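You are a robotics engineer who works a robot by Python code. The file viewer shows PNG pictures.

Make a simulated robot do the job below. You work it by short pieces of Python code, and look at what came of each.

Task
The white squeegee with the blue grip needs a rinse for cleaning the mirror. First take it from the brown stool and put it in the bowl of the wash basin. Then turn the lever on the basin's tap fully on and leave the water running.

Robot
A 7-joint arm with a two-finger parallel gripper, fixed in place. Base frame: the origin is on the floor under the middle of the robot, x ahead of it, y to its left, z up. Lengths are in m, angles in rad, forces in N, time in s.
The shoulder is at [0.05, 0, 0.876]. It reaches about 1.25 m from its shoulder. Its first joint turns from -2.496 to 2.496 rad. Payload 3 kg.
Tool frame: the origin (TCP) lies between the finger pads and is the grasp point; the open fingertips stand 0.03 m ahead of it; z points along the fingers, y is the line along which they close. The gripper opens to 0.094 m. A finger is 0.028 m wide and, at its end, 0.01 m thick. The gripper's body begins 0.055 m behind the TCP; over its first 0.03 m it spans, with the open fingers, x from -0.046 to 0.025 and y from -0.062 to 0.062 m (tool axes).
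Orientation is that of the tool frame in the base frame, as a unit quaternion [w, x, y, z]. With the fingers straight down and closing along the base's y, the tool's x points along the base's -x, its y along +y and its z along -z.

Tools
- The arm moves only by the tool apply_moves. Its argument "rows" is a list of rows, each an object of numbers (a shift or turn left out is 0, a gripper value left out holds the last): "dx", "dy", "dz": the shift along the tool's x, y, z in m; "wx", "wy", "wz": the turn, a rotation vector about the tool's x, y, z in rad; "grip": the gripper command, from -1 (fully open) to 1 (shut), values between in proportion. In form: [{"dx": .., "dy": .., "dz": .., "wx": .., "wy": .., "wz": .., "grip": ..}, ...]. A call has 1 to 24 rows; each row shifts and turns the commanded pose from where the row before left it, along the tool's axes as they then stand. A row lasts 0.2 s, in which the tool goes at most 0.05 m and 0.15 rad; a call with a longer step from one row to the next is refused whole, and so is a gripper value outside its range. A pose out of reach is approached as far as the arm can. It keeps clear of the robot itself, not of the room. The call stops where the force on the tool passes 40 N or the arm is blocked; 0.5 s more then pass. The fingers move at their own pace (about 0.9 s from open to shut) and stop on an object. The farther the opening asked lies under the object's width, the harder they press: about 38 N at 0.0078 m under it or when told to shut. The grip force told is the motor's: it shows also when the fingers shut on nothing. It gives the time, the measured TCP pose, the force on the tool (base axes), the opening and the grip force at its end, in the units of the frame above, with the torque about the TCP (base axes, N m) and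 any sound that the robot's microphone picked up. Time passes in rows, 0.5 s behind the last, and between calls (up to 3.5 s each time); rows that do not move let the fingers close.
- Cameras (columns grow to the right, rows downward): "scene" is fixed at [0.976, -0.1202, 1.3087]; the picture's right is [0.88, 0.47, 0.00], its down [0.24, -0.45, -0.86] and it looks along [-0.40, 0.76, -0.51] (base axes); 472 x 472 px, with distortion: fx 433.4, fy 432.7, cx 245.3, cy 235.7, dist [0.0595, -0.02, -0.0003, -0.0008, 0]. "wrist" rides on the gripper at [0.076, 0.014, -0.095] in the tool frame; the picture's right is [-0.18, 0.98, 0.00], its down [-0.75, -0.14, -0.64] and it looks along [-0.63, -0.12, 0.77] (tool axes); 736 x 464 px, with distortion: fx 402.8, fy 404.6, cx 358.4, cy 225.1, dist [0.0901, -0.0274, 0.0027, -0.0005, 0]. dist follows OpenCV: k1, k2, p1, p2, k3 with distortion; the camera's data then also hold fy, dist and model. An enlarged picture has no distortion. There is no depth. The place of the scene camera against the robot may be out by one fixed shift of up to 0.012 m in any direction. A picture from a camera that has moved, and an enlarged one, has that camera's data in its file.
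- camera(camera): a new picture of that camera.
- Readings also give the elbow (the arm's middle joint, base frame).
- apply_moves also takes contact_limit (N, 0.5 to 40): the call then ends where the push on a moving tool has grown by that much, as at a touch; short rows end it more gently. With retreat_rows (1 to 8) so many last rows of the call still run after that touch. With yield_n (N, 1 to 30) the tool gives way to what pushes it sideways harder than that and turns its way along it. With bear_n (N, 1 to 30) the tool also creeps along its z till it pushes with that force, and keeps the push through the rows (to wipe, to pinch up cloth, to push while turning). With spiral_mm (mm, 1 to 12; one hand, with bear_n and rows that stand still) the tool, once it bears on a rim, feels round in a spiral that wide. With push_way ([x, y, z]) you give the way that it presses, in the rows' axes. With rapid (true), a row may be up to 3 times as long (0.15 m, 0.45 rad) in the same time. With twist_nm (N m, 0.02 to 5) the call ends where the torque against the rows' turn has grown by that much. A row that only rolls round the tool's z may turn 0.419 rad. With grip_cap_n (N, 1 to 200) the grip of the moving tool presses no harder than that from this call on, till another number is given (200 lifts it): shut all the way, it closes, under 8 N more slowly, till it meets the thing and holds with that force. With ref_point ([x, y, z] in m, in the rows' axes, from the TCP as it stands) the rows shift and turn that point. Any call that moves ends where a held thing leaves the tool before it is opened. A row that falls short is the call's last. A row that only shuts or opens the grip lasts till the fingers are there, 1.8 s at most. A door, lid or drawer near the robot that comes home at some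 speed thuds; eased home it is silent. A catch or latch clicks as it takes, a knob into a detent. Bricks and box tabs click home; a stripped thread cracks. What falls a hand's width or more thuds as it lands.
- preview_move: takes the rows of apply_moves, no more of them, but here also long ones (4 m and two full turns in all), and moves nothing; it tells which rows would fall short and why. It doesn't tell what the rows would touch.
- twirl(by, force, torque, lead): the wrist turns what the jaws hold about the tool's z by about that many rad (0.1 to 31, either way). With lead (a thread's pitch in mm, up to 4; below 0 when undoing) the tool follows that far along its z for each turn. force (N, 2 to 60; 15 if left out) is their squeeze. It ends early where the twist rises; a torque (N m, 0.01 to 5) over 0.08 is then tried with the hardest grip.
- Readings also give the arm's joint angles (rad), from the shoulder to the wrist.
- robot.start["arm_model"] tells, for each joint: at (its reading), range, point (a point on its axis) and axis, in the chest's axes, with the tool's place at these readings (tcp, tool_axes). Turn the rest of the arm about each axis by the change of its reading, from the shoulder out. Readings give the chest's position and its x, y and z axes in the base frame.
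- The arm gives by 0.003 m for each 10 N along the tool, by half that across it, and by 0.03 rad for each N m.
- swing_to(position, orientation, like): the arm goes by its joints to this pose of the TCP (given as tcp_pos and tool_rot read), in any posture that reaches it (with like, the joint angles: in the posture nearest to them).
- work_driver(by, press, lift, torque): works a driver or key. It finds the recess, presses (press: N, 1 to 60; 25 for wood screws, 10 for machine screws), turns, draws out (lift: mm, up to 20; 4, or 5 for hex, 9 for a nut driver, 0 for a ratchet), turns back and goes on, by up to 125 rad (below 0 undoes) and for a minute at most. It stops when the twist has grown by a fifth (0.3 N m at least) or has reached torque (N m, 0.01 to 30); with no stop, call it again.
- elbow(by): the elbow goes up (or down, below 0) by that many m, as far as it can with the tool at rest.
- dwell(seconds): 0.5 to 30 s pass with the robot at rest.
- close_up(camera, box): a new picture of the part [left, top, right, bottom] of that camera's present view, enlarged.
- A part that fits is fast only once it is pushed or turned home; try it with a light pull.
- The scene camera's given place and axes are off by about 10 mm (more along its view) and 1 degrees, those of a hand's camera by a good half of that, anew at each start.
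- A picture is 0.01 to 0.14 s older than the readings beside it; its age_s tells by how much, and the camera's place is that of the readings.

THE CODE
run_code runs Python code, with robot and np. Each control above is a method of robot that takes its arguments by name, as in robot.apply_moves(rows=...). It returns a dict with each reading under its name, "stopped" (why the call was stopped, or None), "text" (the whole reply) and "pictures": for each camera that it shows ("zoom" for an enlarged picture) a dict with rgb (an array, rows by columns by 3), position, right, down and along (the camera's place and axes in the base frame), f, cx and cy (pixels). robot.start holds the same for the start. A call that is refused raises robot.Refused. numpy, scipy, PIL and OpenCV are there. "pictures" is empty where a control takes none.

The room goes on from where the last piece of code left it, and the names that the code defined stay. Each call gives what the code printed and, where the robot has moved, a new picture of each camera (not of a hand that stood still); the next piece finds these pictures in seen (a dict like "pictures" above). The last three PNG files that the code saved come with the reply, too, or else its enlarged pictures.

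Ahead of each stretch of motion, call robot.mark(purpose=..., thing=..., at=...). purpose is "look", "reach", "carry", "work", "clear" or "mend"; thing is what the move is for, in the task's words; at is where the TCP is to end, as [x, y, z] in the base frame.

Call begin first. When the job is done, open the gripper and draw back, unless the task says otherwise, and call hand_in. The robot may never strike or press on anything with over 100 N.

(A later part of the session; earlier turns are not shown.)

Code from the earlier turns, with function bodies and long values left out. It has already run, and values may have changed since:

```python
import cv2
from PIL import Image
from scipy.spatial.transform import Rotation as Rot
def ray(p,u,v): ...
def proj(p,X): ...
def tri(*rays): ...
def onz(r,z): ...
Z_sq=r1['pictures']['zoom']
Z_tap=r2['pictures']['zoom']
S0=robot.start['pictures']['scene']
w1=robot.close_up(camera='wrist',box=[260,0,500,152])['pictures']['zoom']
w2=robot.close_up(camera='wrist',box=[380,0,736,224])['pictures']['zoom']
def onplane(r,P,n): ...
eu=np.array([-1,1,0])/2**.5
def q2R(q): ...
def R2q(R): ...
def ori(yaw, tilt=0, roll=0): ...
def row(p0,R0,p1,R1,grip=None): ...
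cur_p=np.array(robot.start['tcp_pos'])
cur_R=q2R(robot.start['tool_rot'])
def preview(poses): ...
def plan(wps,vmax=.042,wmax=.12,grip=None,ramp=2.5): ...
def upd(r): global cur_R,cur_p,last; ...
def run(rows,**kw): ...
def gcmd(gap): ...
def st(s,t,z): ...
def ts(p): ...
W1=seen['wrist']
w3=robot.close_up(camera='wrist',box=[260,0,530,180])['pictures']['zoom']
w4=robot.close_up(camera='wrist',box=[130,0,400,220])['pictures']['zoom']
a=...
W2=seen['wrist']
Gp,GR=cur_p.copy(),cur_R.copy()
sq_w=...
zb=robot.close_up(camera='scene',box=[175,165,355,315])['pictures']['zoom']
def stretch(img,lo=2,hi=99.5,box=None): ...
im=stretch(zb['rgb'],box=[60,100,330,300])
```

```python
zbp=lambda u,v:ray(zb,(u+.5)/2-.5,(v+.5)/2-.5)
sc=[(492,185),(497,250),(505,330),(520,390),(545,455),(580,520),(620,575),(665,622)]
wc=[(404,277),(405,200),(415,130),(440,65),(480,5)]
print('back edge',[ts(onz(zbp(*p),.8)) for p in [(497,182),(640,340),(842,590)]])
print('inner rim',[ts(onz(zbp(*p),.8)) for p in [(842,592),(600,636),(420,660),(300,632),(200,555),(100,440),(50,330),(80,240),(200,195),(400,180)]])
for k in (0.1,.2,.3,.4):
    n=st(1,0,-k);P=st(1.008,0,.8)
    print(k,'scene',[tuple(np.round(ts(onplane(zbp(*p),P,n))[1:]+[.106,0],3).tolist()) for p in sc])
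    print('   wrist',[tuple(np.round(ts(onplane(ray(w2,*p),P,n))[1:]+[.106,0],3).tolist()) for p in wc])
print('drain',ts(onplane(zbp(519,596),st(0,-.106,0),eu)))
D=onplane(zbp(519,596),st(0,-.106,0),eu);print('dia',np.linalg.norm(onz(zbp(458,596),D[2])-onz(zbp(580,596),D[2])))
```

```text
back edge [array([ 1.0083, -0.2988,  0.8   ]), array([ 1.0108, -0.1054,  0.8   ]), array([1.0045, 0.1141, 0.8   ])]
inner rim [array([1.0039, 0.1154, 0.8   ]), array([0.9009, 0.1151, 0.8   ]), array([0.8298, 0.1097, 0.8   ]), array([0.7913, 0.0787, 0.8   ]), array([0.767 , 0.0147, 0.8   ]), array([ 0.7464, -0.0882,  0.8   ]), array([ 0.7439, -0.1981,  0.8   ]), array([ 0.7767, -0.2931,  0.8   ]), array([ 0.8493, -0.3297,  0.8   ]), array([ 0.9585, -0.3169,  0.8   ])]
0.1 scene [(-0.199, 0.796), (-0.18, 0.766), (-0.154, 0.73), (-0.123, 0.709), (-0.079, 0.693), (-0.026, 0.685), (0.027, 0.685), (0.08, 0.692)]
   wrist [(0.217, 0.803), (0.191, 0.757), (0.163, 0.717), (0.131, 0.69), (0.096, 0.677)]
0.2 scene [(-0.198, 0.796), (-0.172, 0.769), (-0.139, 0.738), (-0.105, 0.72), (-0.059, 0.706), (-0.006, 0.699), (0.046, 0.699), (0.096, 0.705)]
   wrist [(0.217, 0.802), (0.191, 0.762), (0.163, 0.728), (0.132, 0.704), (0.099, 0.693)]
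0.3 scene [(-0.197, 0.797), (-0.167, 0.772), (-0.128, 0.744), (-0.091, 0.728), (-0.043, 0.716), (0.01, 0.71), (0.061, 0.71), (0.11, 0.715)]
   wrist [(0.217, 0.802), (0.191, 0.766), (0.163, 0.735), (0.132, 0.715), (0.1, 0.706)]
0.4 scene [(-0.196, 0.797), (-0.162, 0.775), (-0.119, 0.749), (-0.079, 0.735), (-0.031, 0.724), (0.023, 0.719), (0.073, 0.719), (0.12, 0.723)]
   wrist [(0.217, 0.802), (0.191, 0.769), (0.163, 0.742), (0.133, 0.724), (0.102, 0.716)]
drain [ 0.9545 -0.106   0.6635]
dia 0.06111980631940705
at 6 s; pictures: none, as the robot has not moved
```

```python
from scipy.optimize import minimize
TC=-.106
def bowlz(s,t):
    r=((np.maximum(.955-s,0)/.21)**3.2+(np.abs(t-TC)/.215)**3.2)**(1/3.2)
    z=.670+.13*np.minimum(r,1)**2.6
    zb_=.80-(1.008-s)/.15
    return np.minimum(.80,np.maximum(z,zb_))
def tsA(P): P=np.atleast_2d(P);return np.c_[(P[:,0]+P[:,1])/2**.5,(P[:,0]-P[:,1])/2**.5,P[:,2]]
SQ=np.array([GR.T@(st(*p)-Gp) for p in [(.737,.108,.486),(.757,.108,.492),(.737,.309,.486),(.757,.309,.492),(.737,.208,.486),(.987,.204,.49),(.97,.19,.486),(.97,.218,.486),(.888,.204,.495)]])
COM=GR.T@(st(.82,.206,.503)-Gp)
def boxpts(x,y,z,n=5): 
    return np.array([[a,b,c] for a in np.linspace(*x,n) for b in np.linspace(*y,n) for c in np.linspace(*z,n)])
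cyl=np.array([[.042*np.cos(a),.042*np.sin(a),z] for a in np.linspace(0,6.28,16) for z in np.linspace(-.25,-.11,8)])
HAND=np.vstack([boxpts((-.014,.014),(-.036,.036),(-.055,0)),boxpts((-.011,.011),(-.033,.033),(0,.03),3),boxpts((-.025,.025),(-.048,.048),(-.11,-.055)),boxpts((-.048,-.025),(-.025,.025),(-.105,-.055)),cyl,boxpts((.06,.1),(-.005,.035),(-.13,-.09),3)])
def segd(P,a,b):
    a=np.array(a);b=np.array(b);k=np.clip((P-a)@(b-a)/((b-a)@(b-a)),0,1);return np.linalg.norm(P-a-np.outer(k,b-a),axis=1)
def tapd(P):
    return np.minimum.reduce([segd(P,(.948,TC,.84),(.96,TC,.865))-.012,segd(P,(.96,TC,.865),(1.058,TC,.855))-.012,segd(P,(.983,TC,.928),(1.058,TC,.925))-.005,segd(P,(1.058,TC,.8),(1.058,TC,.92))-.024])
def pose(x): return st(*x[:3]),ori(x[3]*100,x[4]*100,x[5]*100)
def cons(x,m):
    p,R=pose(x);A=tsA(SQ@R.T+p);H=tsA(HAND@R.T+p)
    return np.r_[A[:,2]-bowlz(A[:,0],A[:,1]),.99-A[:,0],(H[:,2]-bowlz(H[:,0],H[:,1])).min()-.004,tapd(H).min()-m]
def obj(x):
    p,R=pose(x);return (R@COM+p)[2]
rng=np.random.default_rng(0)
for m in (-1,.012,.02):
    res=[]
    for i in range(14):
        x0=np.array([rng.uniform(.86,.92),rng.uniform(-.2,0),.78,rng.uniform(-.7,.1),.3,0])
        o=minimize(obj,x0,constraints={'type':'ineq','fun':cons,'args':(m,)},method='SLSQP',bounds=[(.8,1),(-.3,.1),(.68,.85),(-.9,.6),(0,.6),(-.35,.35)],options={'maxiter':150})
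        if cons(o.x,m).min()>-1e-3: res.append((o.fun,o.x))
    res.sort(key=lambda a:a[0]);print('margin',m)
    for f,x in res[:6]: print(round(f,4),x,np.round(cons(x,m)[:9],3))
```

```text
margin -1
0.7319 [ 0.9497 -0.0617  0.7496 -0.2371  0.2906 -0.096 ] [-0.     0.016  0.     0.015  0.03  -0.     0.009  0.007  0.049]
0.7319 [ 0.9497 -0.0617  0.7496 -0.2371  0.2906 -0.096 ] [-0.     0.016 -0.     0.015  0.03  -0.     0.009  0.007  0.049]
0.7319 [ 0.9497 -0.0617  0.7496 -0.2371  0.2906 -0.096 ] [-0.     0.016 -0.     0.015  0.03  -0.     0.009  0.007  0.049]
0.7319 [ 0.9497 -0.0617  0.7496 -0.2371  0.2906 -0.096 ] [-0.     0.016 -0.     0.015  0.03  -0.     0.009  0.007  0.049]
0.7319 [ 0.9497 -0.0617  0.7496 -0.2371  0.2906 -0.096 ] [-0.     0.016 -0.     0.015  0.03  -0.     0.009  0.007  0.049]
0.7319 [ 0.9497 -0.0617  0.7496 -0.2371  0.2906 -0.096 ] [0.    0.016 0.    0.015 0.03  0.    0.009 0.007 0.049]
margin 0.012
0.7562 [ 0.8667 -0.0727  0.7565 -0.0635  0.1318 -0.2099] [-0.     0.016  0.     0.     0.001 -0.     0.007  0.007  0.043]
0.7562 [ 0.8667 -0.0727  0.7565 -0.0635  0.1318 -0.2099] [-0.     0.016 -0.    -0.     0.001  0.     0.007  0.007  0.043]
0.7562 [ 0.8667 -0.0727  0.7565 -0.0635  0.1318 -0.2099] [-0.     0.016  0.     0.     0.001 -0.     0.007  0.007  0.043]
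0.7562 [ 0.8667 -0.0726  0.7566 -0.0632  0.1318 -0.2099] [-0.     0.016 -0.    -0.     0.001  0.     0.007  0.007  0.043]
0.7562 [ 0.8666 -0.0727  0.7566 -0.0641  0.1318 -0.2099] [-0.     0.016 -0.    -0.     0.001 -0.     0.007  0.007  0.043]
0.7562 [ 0.8666 -0.0728  0.7566 -0.0643  0.1318 -0.2099] [-0.     0.016 -0.    -0.     0.001 -0.     0.007  0.007  0.043]
margin 0.02
0.7585 [ 0.8494 -0.083   0.7588 -0.1576  0.1318 -0.1961] [ 0.     0.017  0.     0.     0.    -0.     0.007  0.004  0.036]
0.7585 [ 0.8494 -0.083   0.7588 -0.1576  0.1318 -0.1961] [ 0.     0.017  0.     0.     0.    -0.     0.007  0.004  0.036]
0.7585 [ 0.8494 -0.083   0.7588 -0.1576  0.1318 -0.1961] [ 0.     0.017  0.     0.     0.    -0.     0.007  0.004  0.036]
0.7585 [ 0.8494 -0.083   0.7588 -0.1576  0.1318 -0.1961] [ 0.     0.017 -0.    -0.     0.    -0.     0.007  0.004  0.036]
0.7585 [ 0.8494 -0.083   0.7588 -0.1576  0.1318 -0.1961] [ 0.     0.017  0.     0.     0.    -0.     0.007  0.004  0.036]
0.7585 [ 0.8494 -0.083   0.7588 -0.1576  0.1318 -0.1961] [ 0.     0.017  0.     0.     0.    -0.     0.007  0.004  0.036]
at 6 s; pictures: none, as the robot has not moved
```

```python
def obj2(x,w):
    p,R=pose(x);A=SQ@R.T+p
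    return (R@COM+p)[2]+w*np.log(np.exp((A[:,2]-.75)*300).sum())/300
for m in (.012,):
  for hd in (-75,-60,-45,-35,-25,-15,-5,5):
    res=[]
    for i in range(6):
        x0=np.array([rng.uniform(.84,.93),rng.uniform(-.2,0),.78,hd/100,.3,0])
        o=minimize(obj2,x0,args=(.7,),constraints={'type':'ineq','fun':cons,'args':(m,)},method='SLSQP',bounds=[(.8,1),(-.3,.1),(.68,.85),(hd/100,hd/100+1e-4),(0,.6),(-.4,.4)],options={'maxiter':150})
        if cons(o.x,m).min()>-1e-3: res.append((o.fun,o.x))
    res.sort(key=lambda a:a[0])
    if res:
        f,x=res[0];p,R=pose(x);A=tsA(SQ@R.T+p)
        print(hd,'com',round(obj(x),4),x,'gaps',np.round(cons(x,m)[[0,2,5]],3),'pts',np.round(A[[0,2,5]],3).tolist())
```

```text
-75 com 0.763 [ 0.8412 -0.0803  0.7861 -0.7499  0.3421 -0.0749] gaps [ 0.048 -0.     0.   ] pts [[0.99, -0.157, 0.728], [0.818, -0.257, 0.753], [0.785, 0.013, 0.762]]
-60 com 0.7618 [ 0.8597 -0.0551  0.7797 -0.6     0.2902 -0.0208] gaps [ 0.063 -0.    -0.   ] pts [[0.99, -0.169, 0.743], [0.796, -0.222, 0.75], [0.832, 0.047, 0.746]]
-45 com 0.7709 [ 0.8849 -0.031   0.7892 -0.45    0.2934  0.0221] gaps [ 0.082 -0.     0.   ] pts [[0.984, -0.175, 0.759], [0.783, -0.175, 0.751], [0.887, 0.075, 0.756]]
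-35 com 0.7741 [ 0.9109 -0.0173  0.7958 -0.35    0.3278  0.0849] gaps [ 0.091 -0.     0.   ] pts [[0.988, -0.174, 0.768], [0.792, -0.14, 0.738], [0.935, 0.088, 0.77]]
-25 com 0.7732 [ 0.9341 -0.0089  0.7965 -0.2499  0.3448  0.1156] gaps [ 0.093 -0.     0.   ] pts [[0.985, -0.177, 0.77], [0.8, -0.11, 0.729], [0.977, 0.091, 0.774]]
-15 com 0.7568 [ 0.859  -0.0817  0.7571 -0.1499  0.1318 -0.2064] gaps [-0. -0. -0.] pts [[0.866, -0.256, 0.729], [0.703, -0.163, 0.8], [0.887, 0.009, 0.699]]
-5 com 0.7564 [ 0.8676 -0.0714  0.7566 -0.05    0.1305 -0.2077] gaps [ 0.001  0.    -0.   ] pts [[0.845, -0.245, 0.729], [0.7, -0.124, 0.8], [0.911, 0.013, 0.699]]
5 com 0.7604 [ 0.8743 -0.0708  0.7561  0.05    0.088  -0.1567] gaps [ 0.011  0.002 -0.   ] pts [[0.826, -0.241, 0.748], [0.701, -0.093, 0.802], [0.93, -0.001, 0.69]]
at 6 s; pictures: none, as the robot has not moved
```

```python
def cons3(x,m,zmax):
    p,R=pose(x);A=SQ@R.T+p
    return np.r_[cons(x,m),zmax-A[:,2]]
def obj3(x):
    c=cons(x,0);return obj(x)+.35*(c[0]+c[2]+c[5])
for m,zmax in ((.012,.765),(.012,.778)):
  print(m,zmax)
  for hd in (-100,-90,-80,-70,-60,-50,-40,-30,-20):
    res=[]
    for i in range(6):
        x0=np.array([rng.uniform(.82,.93),rng.uniform(-.2,0),.78,hd/100,.3,0])
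        o=minimize(obj3,x0,constraints={'type':'ineq','fun':cons3,'args':(m,zmax)},method='SLSQP',bounds=[(.78,1),(-.3,.1),(.68,.85),(hd/100,hd/100+1e-4),(0,.7),(-.45,.45)],options={'maxiter':150})
        if cons3(o.x,m,zmax).min()>-1e-3: res.append((o.fun,o.x))
    res.sort(key=lambda a:a[0])
    if res:
        f,x=res[0];p,R=pose(x);A=tsA(SQ@R.T+p)
        print(hd,'com',round(obj(x),4),x,'gaps',np.round(cons(x,m)[[0,2,5]],3),'pts',np.round(A[[0,2,5]],3).tolist())
```

```text
0.012 0.765
-70 com 0.7613 [ 0.8457 -0.0577  0.7861 -0.7     0.3568 -0.0353] gaps [ 0.05 -0.    0.  ] pts [[0.99, -0.144, 0.73], [0.808, -0.229, 0.742], [0.799, 0.041, 0.765]]
-60 com 0.7602 [ 0.8594 -0.0735  0.773  -0.6     0.2444 -0.0556] gaps [ 0.061 -0.     0.   ] pts [[0.989, -0.19, 0.742], [0.796, -0.242, 0.761], [0.83, 0.025, 0.731]]
-50 com 0.7662 [ 0.8717 -0.0584  0.7756 -0.5     0.2114 -0.0012] gaps [ 0.078 -0.    -0.   ] pts [[0.982, -0.196, 0.762], [0.782, -0.215, 0.762], [0.864, 0.042, 0.728]]
0.012 0.778
-80 com 0.7663 [ 0.8338 -0.0916  0.793  -0.7999  0.3852 -0.1456] gaps [ 0.04  -0.     0.001] pts [[0.978, -0.157, 0.714], [0.818, -0.269, 0.764], [0.768, -0.003, 0.778]]
-70 com 0.7611 [ 0.8461 -0.0503  0.788  -0.7     0.3777 -0.0286] gaps [ 0.048 -0.    -0.   ] pts [[0.99, -0.135, 0.728], [0.808, -0.22, 0.738], [0.8, 0.049, 0.771]]
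-60 com 0.7617 [ 0.8562 -0.0894  0.7715 -0.6     0.2181 -0.1037] gaps [ 0.051 -0.    -0.   ] pts [[0.984, -0.207, 0.739], [0.793, -0.259, 0.775], [0.823, 0.006, 0.725]]
-50 com 0.7657 [ 0.8636 -0.0629  0.7758 -0.5     0.2188 -0.0811] gaps [ 0.061 -0.     0.   ] pts [[0.971, -0.201, 0.747], [0.772, -0.219, 0.775], [0.849, 0.037, 0.73]]
-40 com 0.7748 [ 0.8806 -0.0431  0.7841 -0.4     0.2115 -0.0261] gaps [ 0.082 -0.    -0.   ] pts [[0.964, -0.198, 0.766], [0.764, -0.181, 0.775], [0.888, 0.057, 0.736]]
-30 com 0.7751 [ 0.922  -0.0099  0.7994 -0.3     0.3532  0.0862] gaps [0.09 0.   0.  ] pts [[0.986, -0.171, 0.766], [0.794, -0.12, 0.735], [0.954, 0.094, 0.778]]
at 6 s; pictures: none, as the robot has not moved
```

```python
def wcam(p,R):
    R2=cur_R.T
    W=seen['wrist'];c=dict(W)
    c['position']=p+R@(cur_R.T@(W['position']-cur_p))
    for k in('right','down','along'): c[k]=R@(cur_R.T@W[k])
    return c
def basin_d(P):
    A=tsA(P);s,t,z=A.T
    # outer outline as rounded box
    qs=np.maximum(.86-s,0);qt=np.maximum(np.abs(t-TC)-(.267-.14),0)
    d2=np.hypot(qs,qt)-.14
    dz=np.maximum(z-.81,.64-z)
    return np.where((d2>0)&(dz>0),np.hypot(d2,dz),np.maximum(d2,dz))
SQd=np.vstack([np.linspace(SQ[0],SQ[2],9),np.linspace(SQ[1],SQ[3],9),np.linspace(SQ[4],SQ[5],9),SQ[6:]]);SQd=np.vstack([SQd,SQd+GR.T@np.array([0,0,.02])])
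for stop in [(st(.79,.13,.90),ori(45,30)),(st(.78,.10,.905),ori(40,28)),(st(.79,.08,.905),ori(30,28))]:
    c=wcam(*stop);print([proj(c,st(*q)).round() for q in [(.948,TC,.84),(1.058,TC,.93),(.955,TC,.67)]])
stop=(st(.785,.10,.905),ori(38,28))
rows,poses=plan([(st(.852,.214,.585),ori(45,30)),(st(.79,.232,.72),ori(45,30)),(st(.765,.205,.85),ori(44,29)),stop],vmax=.04)
for p,R in poses: print(ts(p),round(basin_d(SQd@R.T+p).min(),3),round(basin_d(HAND@R.T+p).min(),3))
print(robot.preview_move(rows=rows)['text'])
print(preview([(st(.79,.232,.72),ori(45,30)),stop,(st(.83,0,.89),ori(-20,28)),(st(.85,-.065,.83),ori(-65,30)),(st(.85,-.065,.76),ori(-65,30,-5))])['text'])
```

```text
[array([766., 164.]), array([711., 331.]), array([664., -26.])]
[array([743., 164.]), array([711., 336.]), array([642., -21.])]
[array([808., 119.]), array([793., 325.]), array([678., -84.])]
[0.8744 0.2071 0.536 ] 0.114 -0.001
[0.8618 0.2109 0.564 ] 0.087 0.003
[0.8453 0.2162 0.5986] 0.059 0.009
[0.8281 0.2219 0.6329] 0.049 0.018
[0.8114 0.2272 0.6674] 0.051 0.027
[0.7963 0.2309 0.7028] 0.055 0.036
[0.7838 0.2325 0.7394] 0.056 0.043
[0.774  0.2307 0.7769] 0.055 0.047
[0.7673 0.2233 0.8142] 0.047 0.043
[0.765  0.2061 0.8486] 0.032 0.033
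[0.7683 0.1773 0.8738] 0.026 0.034
[0.7751 0.143  0.8903] 0.042 0.049
[0.7816 0.1144 0.9004] 0.052 0.059
[0.785 0.1   0.905] 0.056 0.063
every row is in reach
would fall short: row 4, 5 (row 4: joint 6 at its end (1 is at the shoulder); short by 0.008 m and 0.07 rad; no clear posture reaches the last pose from here; it does with the tool turned by [0.244, 0.105, -0.017] rad about the base axes)
at 6 s; pictures: scene, wrist
```

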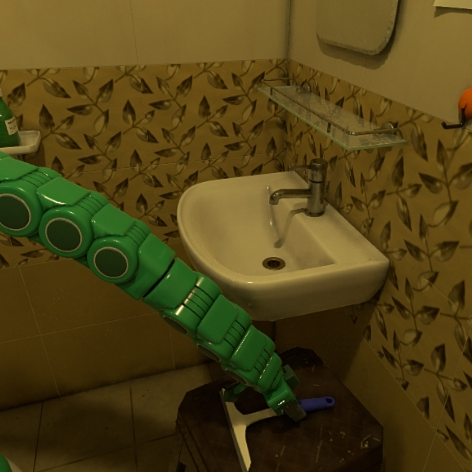

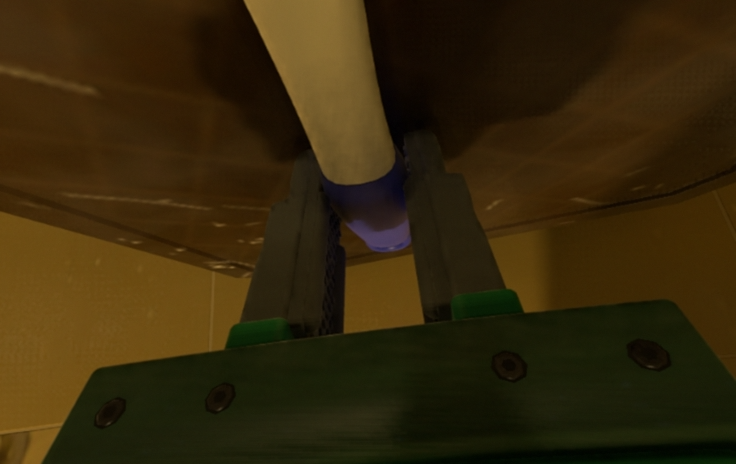

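```python
cands=[(.8717,-.0584,.7756,-50,21,0),(.8594,-.0735,.773,-60,24,-5),(.8562,-.0894,.7715,-60,22,-10),(.885,-.031,.789,-45,29,2),(.846,-.058,.786,-70,35,-3),(.87,-.06,.776,-50,25,5)]
for c in cands:
    for mir in (0,1):
        s_,t_,z_,h_,ti,ro=c
        if mir: t_=2*TC-t_;h_=90-h_;ro=-ro
        hm=(45+h_)/2
        r=preview([(st(.79,.232,.72),ori(45,30)),(st(.77,.18,.88),ori(45,28)),(st(.83,(t_+.18)/2,.90),ori(hm,ti)),(st(s_,t_,.86),ori(h_,ti,ro)),(st(s_,t_,z_),ori(h_,ti,ro))])
        print((s_,round(t_,3),z_,h_,ti,ro),r['text'])
```

```text
(0.8717, -0.058, 0.7756, -50, 21, 0) every row is in reach
(0.8717, -0.154, 0.7756, 140, 21, 0) every row is in reach
(0.8594, -0.073, 0.773, -60, 24, -5) would fall short: row 4, 5 (row 4: joint 6 at its end (1 is at the shoulder); short by 0.019 m and 0.122 rad; no clear posture reaches the last pose from here; it does with the tool turned by [0.227, 0.122, -0.017] rad about the base axes)
(0.8594, -0.139, 0.773, 150, 24, 5) every row is in reach
(0.8562, -0.089, 0.7715, -60, 22, -10) would fall short: row 4, 5 (row 4: joint 6 at its end (1 is at the shoulder); short by 0.033 m and 0.227 rad; no clear posture reaches the last pose from here; it does with the tool turned by [0.262, -0.052, 0.035] rad about the base axes)
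(0.8562, -0.123, 0.7715, 150, 22, 10) would fall short: row 4, 5 (row 4: joint 6 at its end (1 is at the shoulder); short by 0.015 m and 0.087 rad; no clear posture reaches the last pose from here; it does with the tool turned by [0.209, -0.14, -0.105] rad about the base axes)
(0.885, -0.031, 0.789, -45, 29, 2) every row is in reach
(0.885, -0.181, 0.789, 135, 29, -2) every row is in reach
(0.846, -0.058, 0.786, -70, 35, -3) would fall short: row 4, 5 (row 4: joint 6 at its end (1 is at the shoulder); short by 0.028 m and 0.209 rad; no clear posture reaches the last pose from here; it does with the tool turned by [0.244, 0.087, -0.017] rad about the base axes)
(0.846, -0.154, 0.786, 160, 35, 3) would fall short: row 4, 5 (row 4: joint 6 at its end (1 is at the shoulder); short by 0.01 m and 0.052 rad; no clear posture reaches the last pose from here; it does with the tool turned by [0.192, -0.087, -0.157] rad about the base axes)
(0.87, -0.06, 0.776, -50, 25, 5) every row is in reach
(0.87, -0.152, 0.776, 140, 25, -5) every row is in reach
at 6 s; pictures: scene, wrist
```

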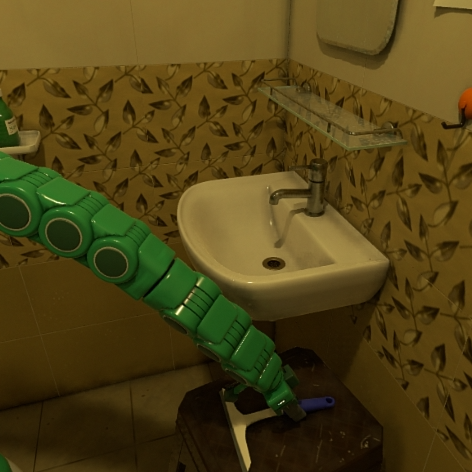

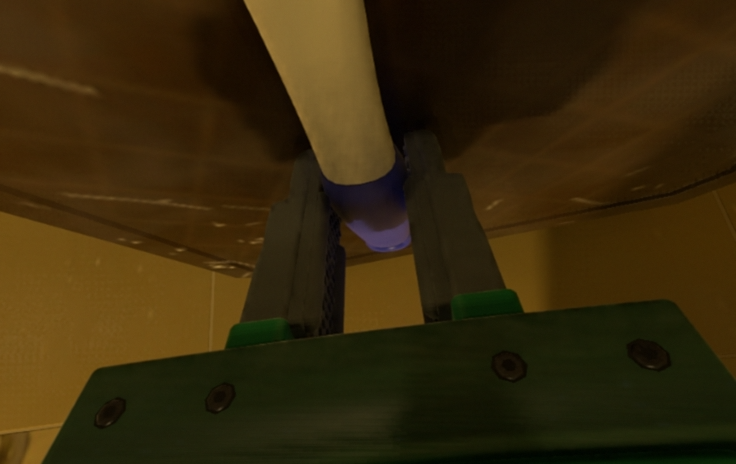

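```python
stop=(st(.825,-.02,.895),ori(108,25,0))
c=wcam(*stop);print([proj(c,st(*q)).round() for q in [(.948,TC,.84),(1.058,TC,.93),(.983,TC,.93),(.955,TC,.67)]])
rows,poses=plan([(st(.848,.215,.585),ori(45,30)),(st(.783,.238,.715),ori(50,30)),(st(.757,.205,.85),ori(62,28)),(st(.785,.10,.90),ori(83,26)),stop],vmax=.042)
for p,R in poses: print(ts(p),round(basin_d(SQd@R.T+p).min(),3),round(basin_d(HAND@R.T+p).min(),3),round(tapd(tsA(SQd@R.T+p)).min(),3))
print(len(rows),robot.preview_move(rows=rows)['text'])
```

```text
[array([282., 246.]), array([168., 411.]), array([239., 399.]), array([276.,  65.])]
[0.8735 0.2071 0.5359] 0.114 -0.001 0.396
[0.8592 0.2113 0.5638] 0.087 0.004 0.385
[0.8408 0.2177 0.5981] 0.062 0.011 0.374
[0.8221 0.2253 0.632 ] 0.053 0.023 0.369
[0.8041 0.2324 0.6665] 0.052 0.036 0.363
[0.788  0.2372 0.7022] 0.054 0.047 0.351
[0.7748 0.2382 0.7394] 0.052 0.053 0.339
[0.7647 0.2346 0.7773] 0.045 0.053 0.324
[0.7583 0.2247 0.8149] 0.031 0.047 0.306
[0.757  0.2056 0.8493] 0.006 0.036 0.281
[0.7622 0.1763 0.8747] 0.025 0.04 0.245
[0.7711 0.1437 0.8898] 0.039 0.048 0.204
[0.7815 0.1108 0.8983] 0.046 0.056 0.165
[0.7921 0.0785 0.9022] 0.05 0.06 0.129
[0.8025 0.047  0.9025] 0.05 0.061 0.098
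[0.8128 0.0163 0.9   ] 0.047 0.058 0.076
[ 0.8209 -0.0079  0.8968] 0.043 0.055 0.067
[ 0.825 -0.02   0.895] 0.042 0.053 0.063
18 every row is in reach
at 6 s; pictures: scene, wrist
```

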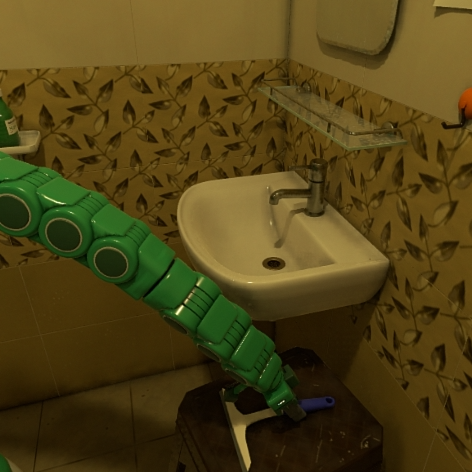

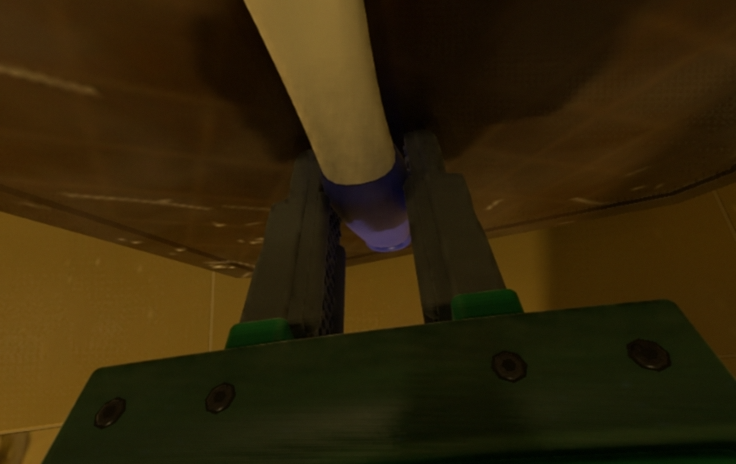

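```python
stop=(st(.84,-.085,.895),ori(130,25,0))
c=wcam(*stop);print([proj(c,st(*q)).round() for q in [(.948,TC,.84),(1.058,TC,.93),(.983,TC,.93),(.955,TC,.67),(1.058,TC,.80)]])
rows,poses=plan([(st(.848,.215,.585),ori(45,30)),(st(.780,.238,.715),ori(49,30)),(st(.748,.215,.865),ori(60,28)),(st(.785,.09,.915),ori(86,26)),stop],vmax=.042)
for p,R in poses: print(ts(p),round(basin_d(SQd@R.T+p).min(),3),round(basin_d(HAND@R.T+p).min(),3),round(tapd(tsA(SQd@R.T+p)).min(),3),round(tapd(tsA(HAND@R.T+p)).min(),3))
print(len(rows),robot.preview_move(rows=rows)['text'])
```

```text
[array([128., 174.]), array([-161.,  426.]), array([ -2., 404.]), array([159., -58.]), array([-45., 150.])]
[0.8732 0.2073 0.5367] 0.113 -0.0 0.396 0.327
[0.8581 0.2118 0.5661] 0.085 0.004 0.384 0.328
[0.8384 0.2183 0.6022] 0.06 0.012 0.373 0.325
[0.818  0.2257 0.6379] 0.051 0.024 0.368 0.33
[0.7985 0.2325 0.6741] 0.053 0.038 0.361 0.335
[0.7813 0.2377 0.7117] 0.056 0.051 0.35 0.339
[0.7673 0.2401 0.7509] 0.056 0.057 0.34 0.344
[0.7565 0.2387 0.7911] 0.052 0.06 0.329 0.348
[0.7494 0.2311 0.8314] 0.041 0.057 0.315 0.34
[0.7483 0.2124 0.8684] 0.025 0.056 0.292 0.324
[0.7549 0.1815 0.8932] 0.043 0.061 0.254 0.298
[0.7651 0.1481 0.906 ] 0.055 0.064 0.212 0.27
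[0.7765 0.1146 0.9125] 0.061 0.071 0.173 0.242
[0.7877 0.0821 0.9155] 0.063 0.074 0.137 0.217
[0.798  0.0515 0.9163] 0.064 0.074 0.108 0.19
[0.8075 0.0226 0.9151] 0.062 0.073 0.088 0.159
[ 0.8161 -0.0047  0.9121] 0.059 0.07 0.08 0.13
[ 0.824  -0.0307  0.9077] 0.054 0.066 0.074 0.104
[ 0.8314 -0.0557  0.9023] 0.049 0.06 0.08 0.084
[ 0.8372 -0.0753  0.8975] 0.044 0.056 0.09 0.072
[ 0.84  -0.085  0.895] 0.042 0.053 0.096 0.068
21 every row is in reach
at 6 s; pictures: scene, wrist
```

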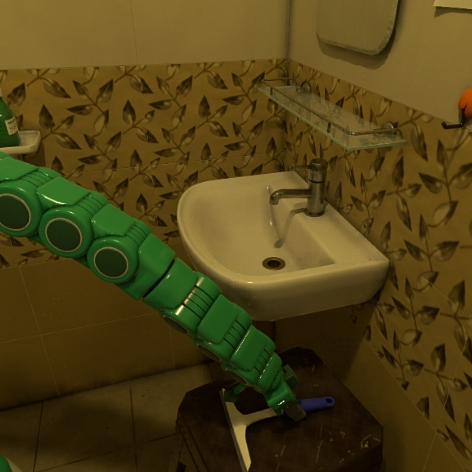

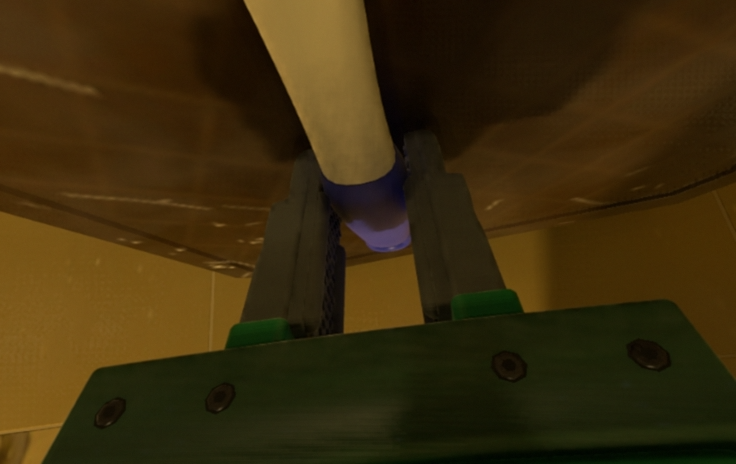

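```python
stop=(st(.826,-.035,.905),ori(118,25,0))
c=wcam(*stop);print([proj(c,st(*q)).round() for q in [(.948,TC,.84),(1.058,TC,.93),(.983,TC,.93),(.955,TC,.67),(1.058,TC,.80)]])
rows,poses=plan([(st(.848,.215,.585),ori(45,30)),(st(.780,.238,.715),ori(49,30)),(st(.748,.215,.868),ori(60,28)),(st(.785,.09,.915),ori(86,26)),stop],vmax=.04)
print(len(rows),min(basin_d(SQd@R.T+p).min() for p,R in poses))
robot.mark(purpose='carry',thing='white squeegee with the blue grip',at=[float(x) for x in st(.86,-.139,.773)])
r=run(rows)
```

```text
[array([227., 220.]), array([ 74., 400.]), array([165., 383.]), array([231.,  32.]), array([116., 211.])]
20 0.03156201974283082
time: 11.6
tcp_pos: [0.5589, 0.6081, 0.9072]
tool_rot: [-0.111, 0.837, -0.503, -0.186]
ft_force: [-0.5, -0.4, -0.8]
torque: [0.05, 0.0, -0.01]
finger_gap: 0.0263
grip_force: 37.9
joint angles: [-0.89, 0.337, 0.129, 0.225, 0.319, 0.387, -1.518]
elbow: [0.4418, 0.3489, 1.2534]
joints allow a turn about the tool's z of: [4.363, -1.396]
chest position: [-0.0002, 0.001, 0.9607]
chest axes: [[1.0, 0.0005, -0.0001], [-0.0005, 1.0, -0.0001], [0.0001, 0.0001, 1.0]]
at 12 s; pictures: scene, wrist
```

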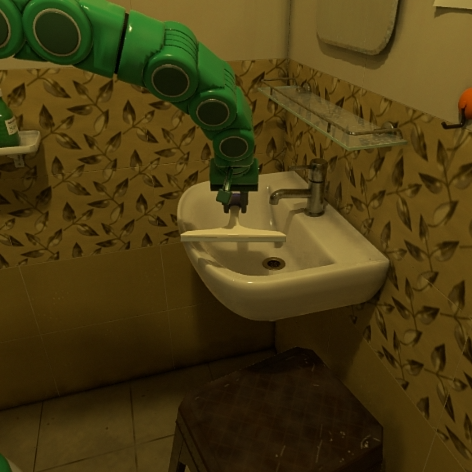

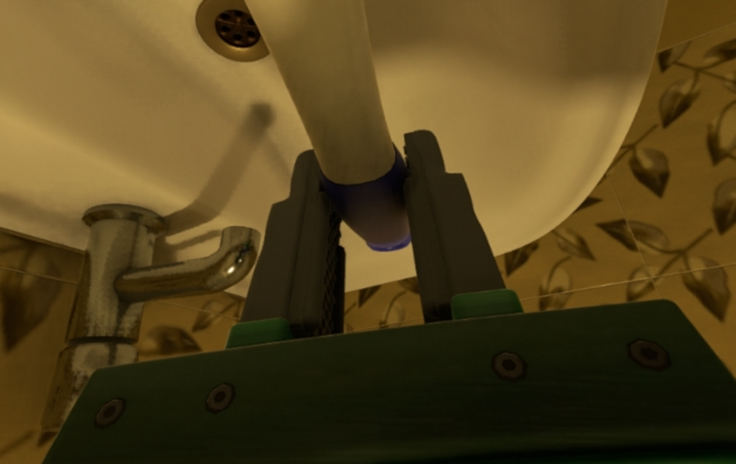

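```python
W3=seen['wrist'];S3=seen['scene'];P3,R3=cur_p.copy(),cur_R.copy()
w6=robot.close_up(camera='wrist',box=[30,180,290,440])['pictures']['zoom']
w7=robot.close_up(camera='wrist',box=[160,0,360,140])['pictures']['zoom']
s6=robot.close_up(camera='scene',box=[170,150,300,280])['pictures']['zoom']
```

```text
at 12 s; pictures: 051_zoom.png, 052_zoom.png, 053_zoom.png
```

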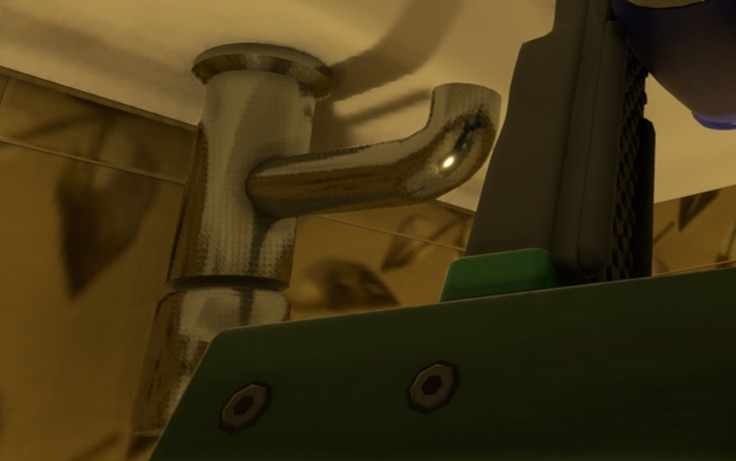

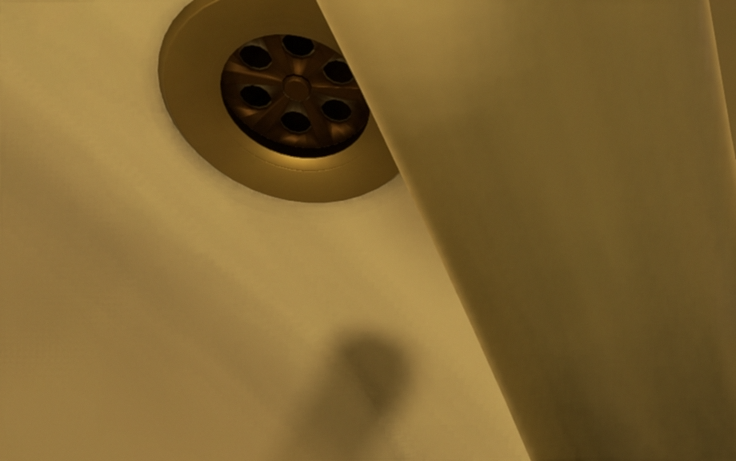

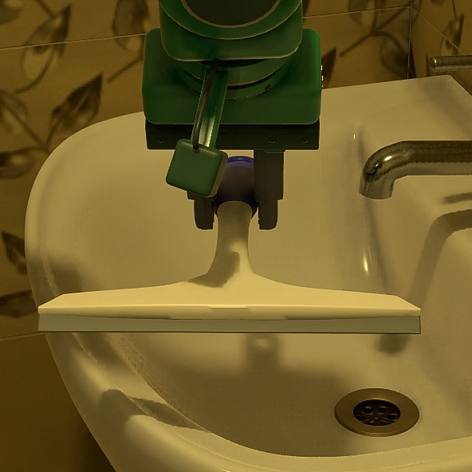

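```python
from scipy.optimize import least_squares
a7=a['pictures']['zoom'] if isinstance(a,dict) else None
# recover 007 zoom model from box
def zoomcam(base,box,W,H):
    return None
R0=q2R(robot.start['tool_rot']);P0=np.array(robot.start['tcp_pos'])
def is_scene(c): return np.linalg.norm(np.array(c['position'])-S0['position'])<1e-3
def corr(c,x):
    c=dict(c);B=np.column_stack([c['right'],c['down'],c['along']]);o=0 if is_scene(c) else 6
    c['position']=np.array(c['position'])+B@x[o:o+3]
    B2=B@Rot.from_rotvec(x[o+3:o+6]).as_matrix()
    c['right'],c['down'],c['along']=B2.T
    return c
static={'mark':[(Z_sq,413,355),(w1,436,327),(w4,398,296)],
'mark2':[(Z_sq,449,337),(w1,480,344),(w4,448,333)],
'scr end':[(Z_sq,277,373),(w1,322,219),(w4,293,59),(W2,95,91)],
'scr2':[(Z_sq,372,418),(w1,338,328),(w4,208,231)],
'dot':[(Z_sq,255,401),(w1,274,217)],
'junc':[(Z_sq,270,260),(w1,421,151),(w3,339,178),(W2,366,182)],
'drain':[(s6,376,411),(w7,293,92)],
'outlet':[(Z_tap,112,298),(w6,467,93)],
'base':[(Z_tap,303,343),(w6,263,72)],
'shadow':[(zb,270,247),(w7,372,368)],
'gap':[(Z_tap,316,187),(w6,229,290)],
'corner':[(zb,421,296),(w2,404,277)]}
known=[(s6,205,227,P3+R3@np.array([.008,.0185,.03])),(s6,268,227,P3+R3@np.array([.008,-.0185,.03]))]
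if a7 is not None:
    known+=[(a7,192,437,P0+R0@np.array([0,-.053,.03])),(a7,303,383,P0+R0@np.array([0,.05,.03]))]
P1=np.array([0.732,0.4336,0.6038]);R1=q2R([0.242,-0.344,0.903,0.094])
known+=[(W1,274,185,P1+R1@np.array([0,-.035,.03])),(W1,470,153,P1+R1@np.array([0,.035,.03]))]
def solve():
    names=list(static)
    X0=np.array([tri(*[ray(*o) for o in static[n]])[0] for n in names])
    def res(v):
        x=v[:12];X=v[12:].reshape(-1,3);r=[]
        for n,Xi in zip(names,X):
            for c,u,w in static[n]: r+=list((proj(corr(c,x),Xi)-[u,w])/c['f']/.003)
        for c,u,w,Xi in known: r+=list((proj(corr(c,x),Xi)-[u,w])/c['f']/(.003 if is_scene(c) else np.array([.006,.02])))
        r+=list(x/np.array([.006,.006,.01,.01,.01,.01,.0035,.0035,.005,.006,.006,.006]))
        return np.array(r)
    o=least_squares(res,np.r_[np.zeros(12),X0.ravel()],loss='soft_l1')
    print('cal',o.x[:12],'rms',np.sqrt((o.fun**2).mean()))
    for n,Xi,Xo in zip(names,o.x[12:].reshape(-1,3),X0): print(n,ts(Xi),'raw',ts(Xo))
    return o.x[:12]
print(a7 is not None)
cal=solve()
cray=lambda c,u,v:ray(corr(c,cal),u,v)
cproj=lambda c,X:proj(corr(c,cal),X)
for i in (0,1,2,3): print(cproj(s6,P3+R3@SQ[i]))
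```

```text
False
cal [ 0.0004 -0.0046 -0.0047  0.0017 -0.0055 -0.0076 -0.0046  0.0005  0.0017
  0.0047  0.0059  0.0004] rms 0.5307711243447368
mark [0.9402 0.2839 0.4887] raw [0.9423 0.286  0.486 ]
mark2 [0.971  0.2776 0.4871] raw [0.9731 0.2797 0.4847]
scr end [0.8459 0.2691 0.4891] raw [0.8469 0.2706 0.4851]
scr2 [0.8909 0.3197 0.4888] raw [0.8933 0.3216 0.4859]
dot [0.8207 0.2854 0.4899] raw [0.8217 0.2883 0.4864]
junc [0.8595 0.2025 0.5198] raw [0.8638 0.202  0.5157]
drain [ 0.9443 -0.0998  0.6774] raw [ 0.9554 -0.113   0.6583]
outlet [ 0.9438 -0.1126  0.845 ] raw [ 0.9573 -0.1304  0.8318]
base [ 1.0542 -0.1113  0.8048] raw [ 1.0653 -0.1192  0.795 ]
shadow [ 0.9866 -0.1828  0.6783] raw [ 1.0043 -0.2068  0.654 ]
gap [ 1.0542 -0.1135  0.8949] raw [ 1.061  -0.1163  0.89  ]
corner [1.0025 0.1106 0.8063] raw [1.0086 0.1114 0.7982]
[ 40.0818 343.7852]
[ 44.8242 316.6003]
[427.3011 348.1085]
[424.8669 320.8145]
at 12 s; pictures: none, as the robot has not moved
```

```python
TC=-.108
def bowlz(s,t):
    r=((np.maximum(.947-s,0)/.205)**3.2+(np.abs(t-TC)/.217)**3.2)**(1/3.2)
    z=.677+.128*np.minimum(r,1)**2.8
    return np.minimum(.805,np.maximum(z,.805-(1.003-s)/.12))
def tapd(P):
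    return np.minimum.reduce([segd(P,(.944,TC,.845),(.956,TC,.87))-.012,segd(P,(.956,TC,.87),(1.054,TC,.86))-.012,segd(P,(.979,TC,.933),(1.054,TC,.93))-.005,segd(P,(1.054,TC,.8),(1.054,TC,.925))-.024])
def chk(p,R):
    A=tsA(SQ@R.T+p);H=tsA(HAND@R.T+p)
    return (A[:,2]-bowlz(A[:,0],A[:,1]))[[0,2,5]].round(3),round(float(tapd(H).min()),3),round(float(tapd(tsA(SQd@R.T+p)).min()),3),round(float((H[:,2]-bowlz(H[:,0],H[:,1])).min()),3)
for c in [(.854,-.145,.775,150,24,4),(.854,-.15,.775,150,27,4),(.850,-.15,.775,153,28,3),(.857,-.155,.775,148,27,3)]:
    p,R=st(*c[:3]),ori(*c[3:]);print(c,chk(p,R),tsA(SQ@R.T+p)[[0,2,5]].round(3).tolist())
    print(preview([(st(c[0],c[1],.81),R),(st(c[0],c[1],.75),R)])['text'])
```

```text
(0.854, -0.145, 0.775, 150, 24, 4) (array([ 0.006,  0.048, -0.004]), 0.013, 0.069, 0.034) [[0.796, 0.022, 0.761], [0.99, -0.029, 0.747], [0.824, -0.243, 0.732]]
every row is in reach
(0.854, -0.15, 0.775, 150, 27, 4) (array([ 0.001,  0.048, -0.004]), 0.011, 0.069, 0.034) [[0.796, 0.016, 0.754], [0.989, -0.036, 0.739], [0.823, -0.25, 0.738]]
every row is in reach
(0.85, -0.15, 0.775, 153, 28, 3) (array([ 0.   ,  0.03 , -0.007]), 0.013, 0.065, 0.031) [[0.8, 0.018, 0.749], [0.991, -0.043, 0.738], [0.815, -0.249, 0.74]]
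every row is in reach
(0.857, -0.155, 0.775, 148, 27, 3) (array([ 0.001,  0.054, -0.004]), 0.01, 0.068, 0.036) [[0.793, 0.009, 0.752], [0.989, -0.036, 0.741], [0.831, -0.256, 0.738]]
every row is in reach
at 12 s; pictures: scene, wrist
```

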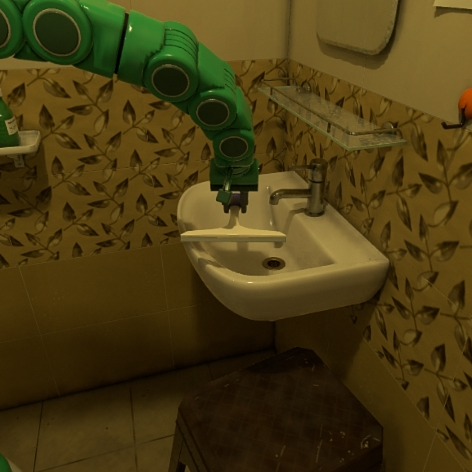

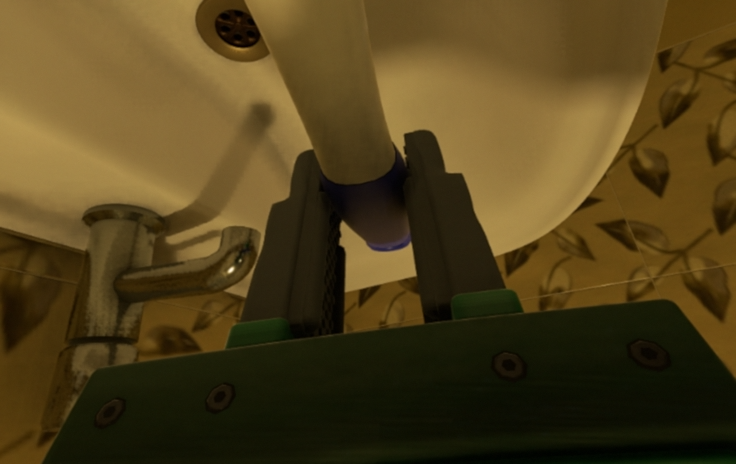

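```python
Rp=ori(150,26,3)
rows,poses=plan([(st(.843,-.118,.865),ori(140,26,1)),(st(.850,-.147,.805),Rp)],vmax=.035)
for p,R in poses: print(ts(p),chk(p,R))
pv=robot.preview_move(rows=rows)['text'];print(pv)
if 'every row' in pv: r=run(rows)
```

```text
[ 0.8274 -0.0452  0.9045] (array([0.076, 0.075, 0.171]), 0.088, 0.074, 0.138)
[ 0.8317 -0.0658  0.8985] (array([0.07 , 0.09 , 0.162]), 0.074, 0.084, 0.136)
[ 0.837  -0.0909  0.8878] (array([0.058, 0.122, 0.143]), 0.063, 0.095, 0.133)
[ 0.8422 -0.1142  0.8695] (array([0.04 , 0.133, 0.113]), 0.056, 0.09, 0.119)
[ 0.8463 -0.1319  0.8418] (array([0.035, 0.119, 0.074]), 0.042, 0.074, 0.094)
[ 0.8488 -0.1423  0.8174] (array([0.031, 0.1  , 0.041]), 0.025, 0.065, 0.072)
[ 0.85  -0.147  0.805] (array([0.027, 0.09 , 0.025]), 0.021, 0.065, 0.061)
every row is in reach
time: 13.4
tcp_pos: [0.4971, 0.7048, 0.8032]
tool_rot: [-0.036, 0.94, -0.257, -0.222]
ft_force: [-0.6, 0.4, -1.5]
torque: [-0.02, 0.04, -0.02]
finger_gap: 0.0263
grip_force: 38.1
joint angles: [-0.922, 0.501, 0.051, 0.03, 0.426, 0.555, -1.775]
elbow: [0.4412, 0.4535, 1.0963]
joints allow a turn about the tool's z of: [4.712, -1.396]
chest position: [-0.0002, 0.001, 0.9607]
chest axes: [[1.0, 0.0005, -0.0001], [-0.0005, 1.0, -0.0001], [0.0001, 0.0001, 1.0]]
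at 13 s; pictures: scene, wrist
```

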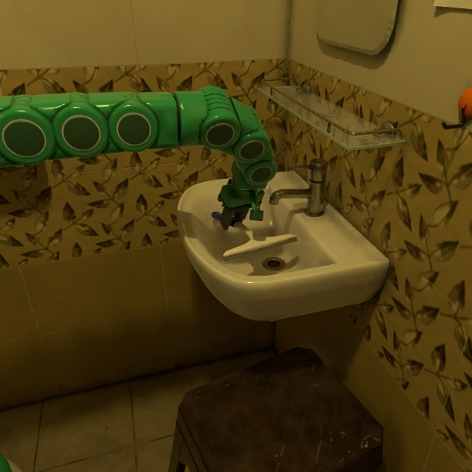

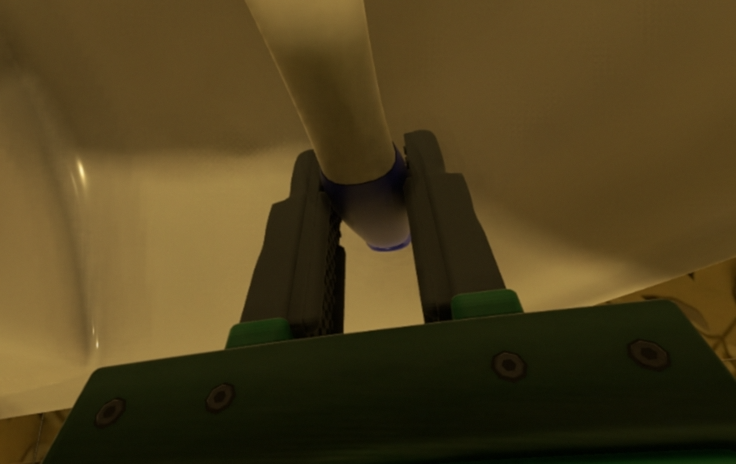

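```python
s7=robot.close_up(camera='scene',box=[200,165,320,285])['pictures']['zoom']
im=s7['rgb'].astype(float);im=np.clip((im/255)**.8*255*1.35,0,255).astype(np.uint8)
im=cv2.resize(im,None,fx=2,fy=2,interpolation=cv2.INTER_CUBIC)
for q in SQ[[0,2,5]]:
    u,v=cproj(s7,cur_p+cur_R@q);cv2.circle(im,(int(2*u),int(2*v)),4,(255,0,0),1)
Image.fromarray(im).save('low.png')
```

```text
at 13 s; pictures: low.png
```

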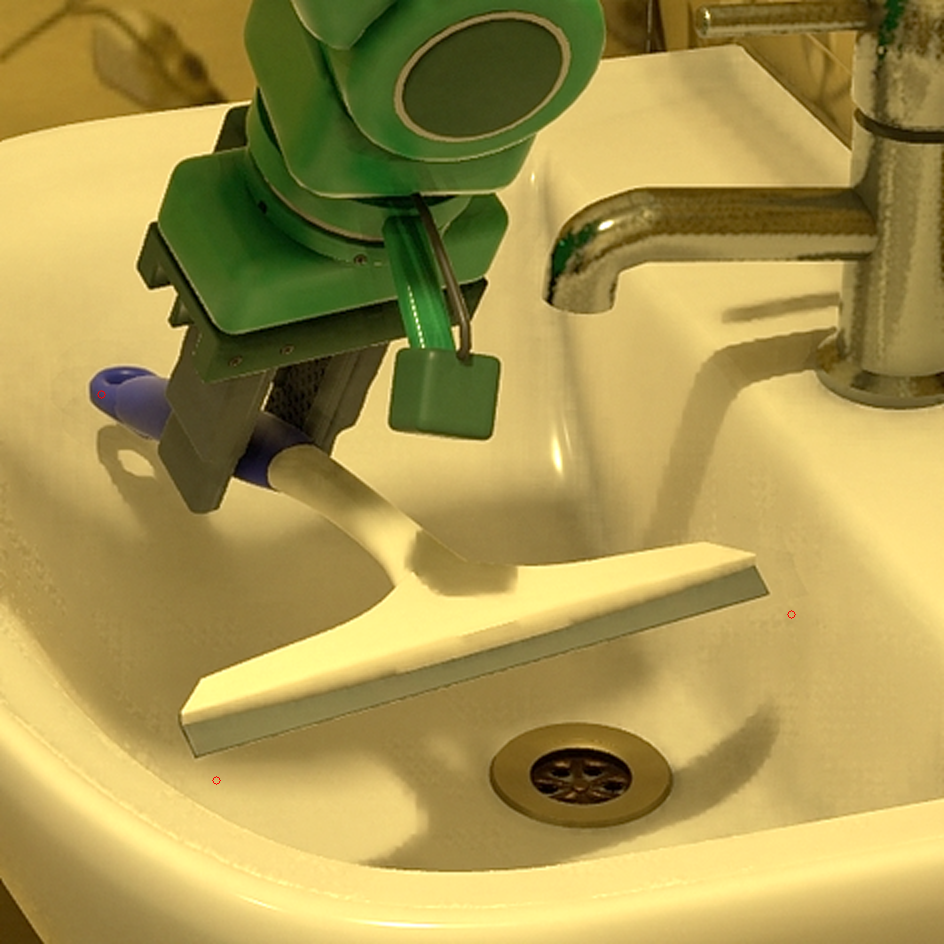

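```python
Rq=ori(150,31,3)
rows,poses=plan([(st(.849,-.145,.785),ori(150,29.5,3)),(st(.848,-.143,.752),Rq)],vmax=.006,wmax=.03,ramp=1)
for p,R in poses: print(ts(p),chk(p,R))
pv=robot.preview_move(rows=rows)['text'];print(pv)
if 'every row' in pv: r=run(rows,contact_limit=2.5)
print(ts(cur_p))
def look(box=[200,165,320,285],name='low.png'):
    z=robot.close_up(camera='scene',box=box)['pictures']['zoom']
    im=z['rgb'].astype(float);im=np.clip((im/255)**.8*255*1.25,0,255).astype(np.uint8)
    Image.fromarray(cv2.resize(im,None,fx=2,fy=2,interpolation=cv2.INTER_CUBIC)).save(name);return z
s8=look()
```

```text
[ 0.8496 -0.1462  0.7975] (array([0.016, 0.08 , 0.019]), 0.02, 0.068, 0.053)
[ 0.8493 -0.1457  0.7919] (array([0.006, 0.071, 0.015]), 0.019, 0.07, 0.047)
[ 0.849  -0.1451  0.7862] (array([-0.002,  0.062,  0.011]), 0.019, 0.073, 0.041)
[ 0.8488 -0.1446  0.7805] (array([-0.01 ,  0.055,  0.007]), 0.02, 0.075, 0.035)
[ 0.8486 -0.1442  0.7748] (array([-0.018,  0.048,  0.002]), 0.019, 0.078, 0.029)
[ 0.8484 -0.1439  0.7691] (array([-0.024,  0.041, -0.003]), 0.019, 0.082, 0.024)
[ 0.8483 -0.1436  0.7634] (array([-0.031,  0.035, -0.009]), 0.02, 0.085, 0.018)
[ 0.8481 -0.1433  0.7577] (array([-0.037,  0.029, -0.014]), 0.019, 0.088, 0.012)
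[ 0.848 -0.143  0.752] (array([-0.043,  0.024, -0.02 ]), 0.019, 0.091, 0.006)
every row is in reach
time: 15.1
tcp_pos: [0.4983, 0.704, 0.7842]
tool_rot: [-0.039, 0.931, -0.255, -0.257]
ft_force: [0.2, 0.1, -0.4]
torque: [-0.02, 0.04, -0.02]
finger_gap: 0.0265
grip_force: 37.9
joint angles: [-0.904, 0.522, 0.056, 0.014, 0.494, 0.567, -1.792]
elbow: [0.4541, 0.4479, 1.0667]
joints allow a turn about the tool's z of: [4.712, -1.396]
chest position: [-0.0002, 0.001, 0.9607]
chest axes: [[1.0, 0.0005, -0.0001], [-0.0005, 1.0, -0.0001], [0.0001, 0.0001, 1.0]]
stopped in row 5: the force on the tool changed by as much as was asked; the commanded pose now lies on the row's line, as far along as the tool got
[ 0.8502 -0.1455  0.7842]
at 15 s; pictures: scene, wrist, low.png
```

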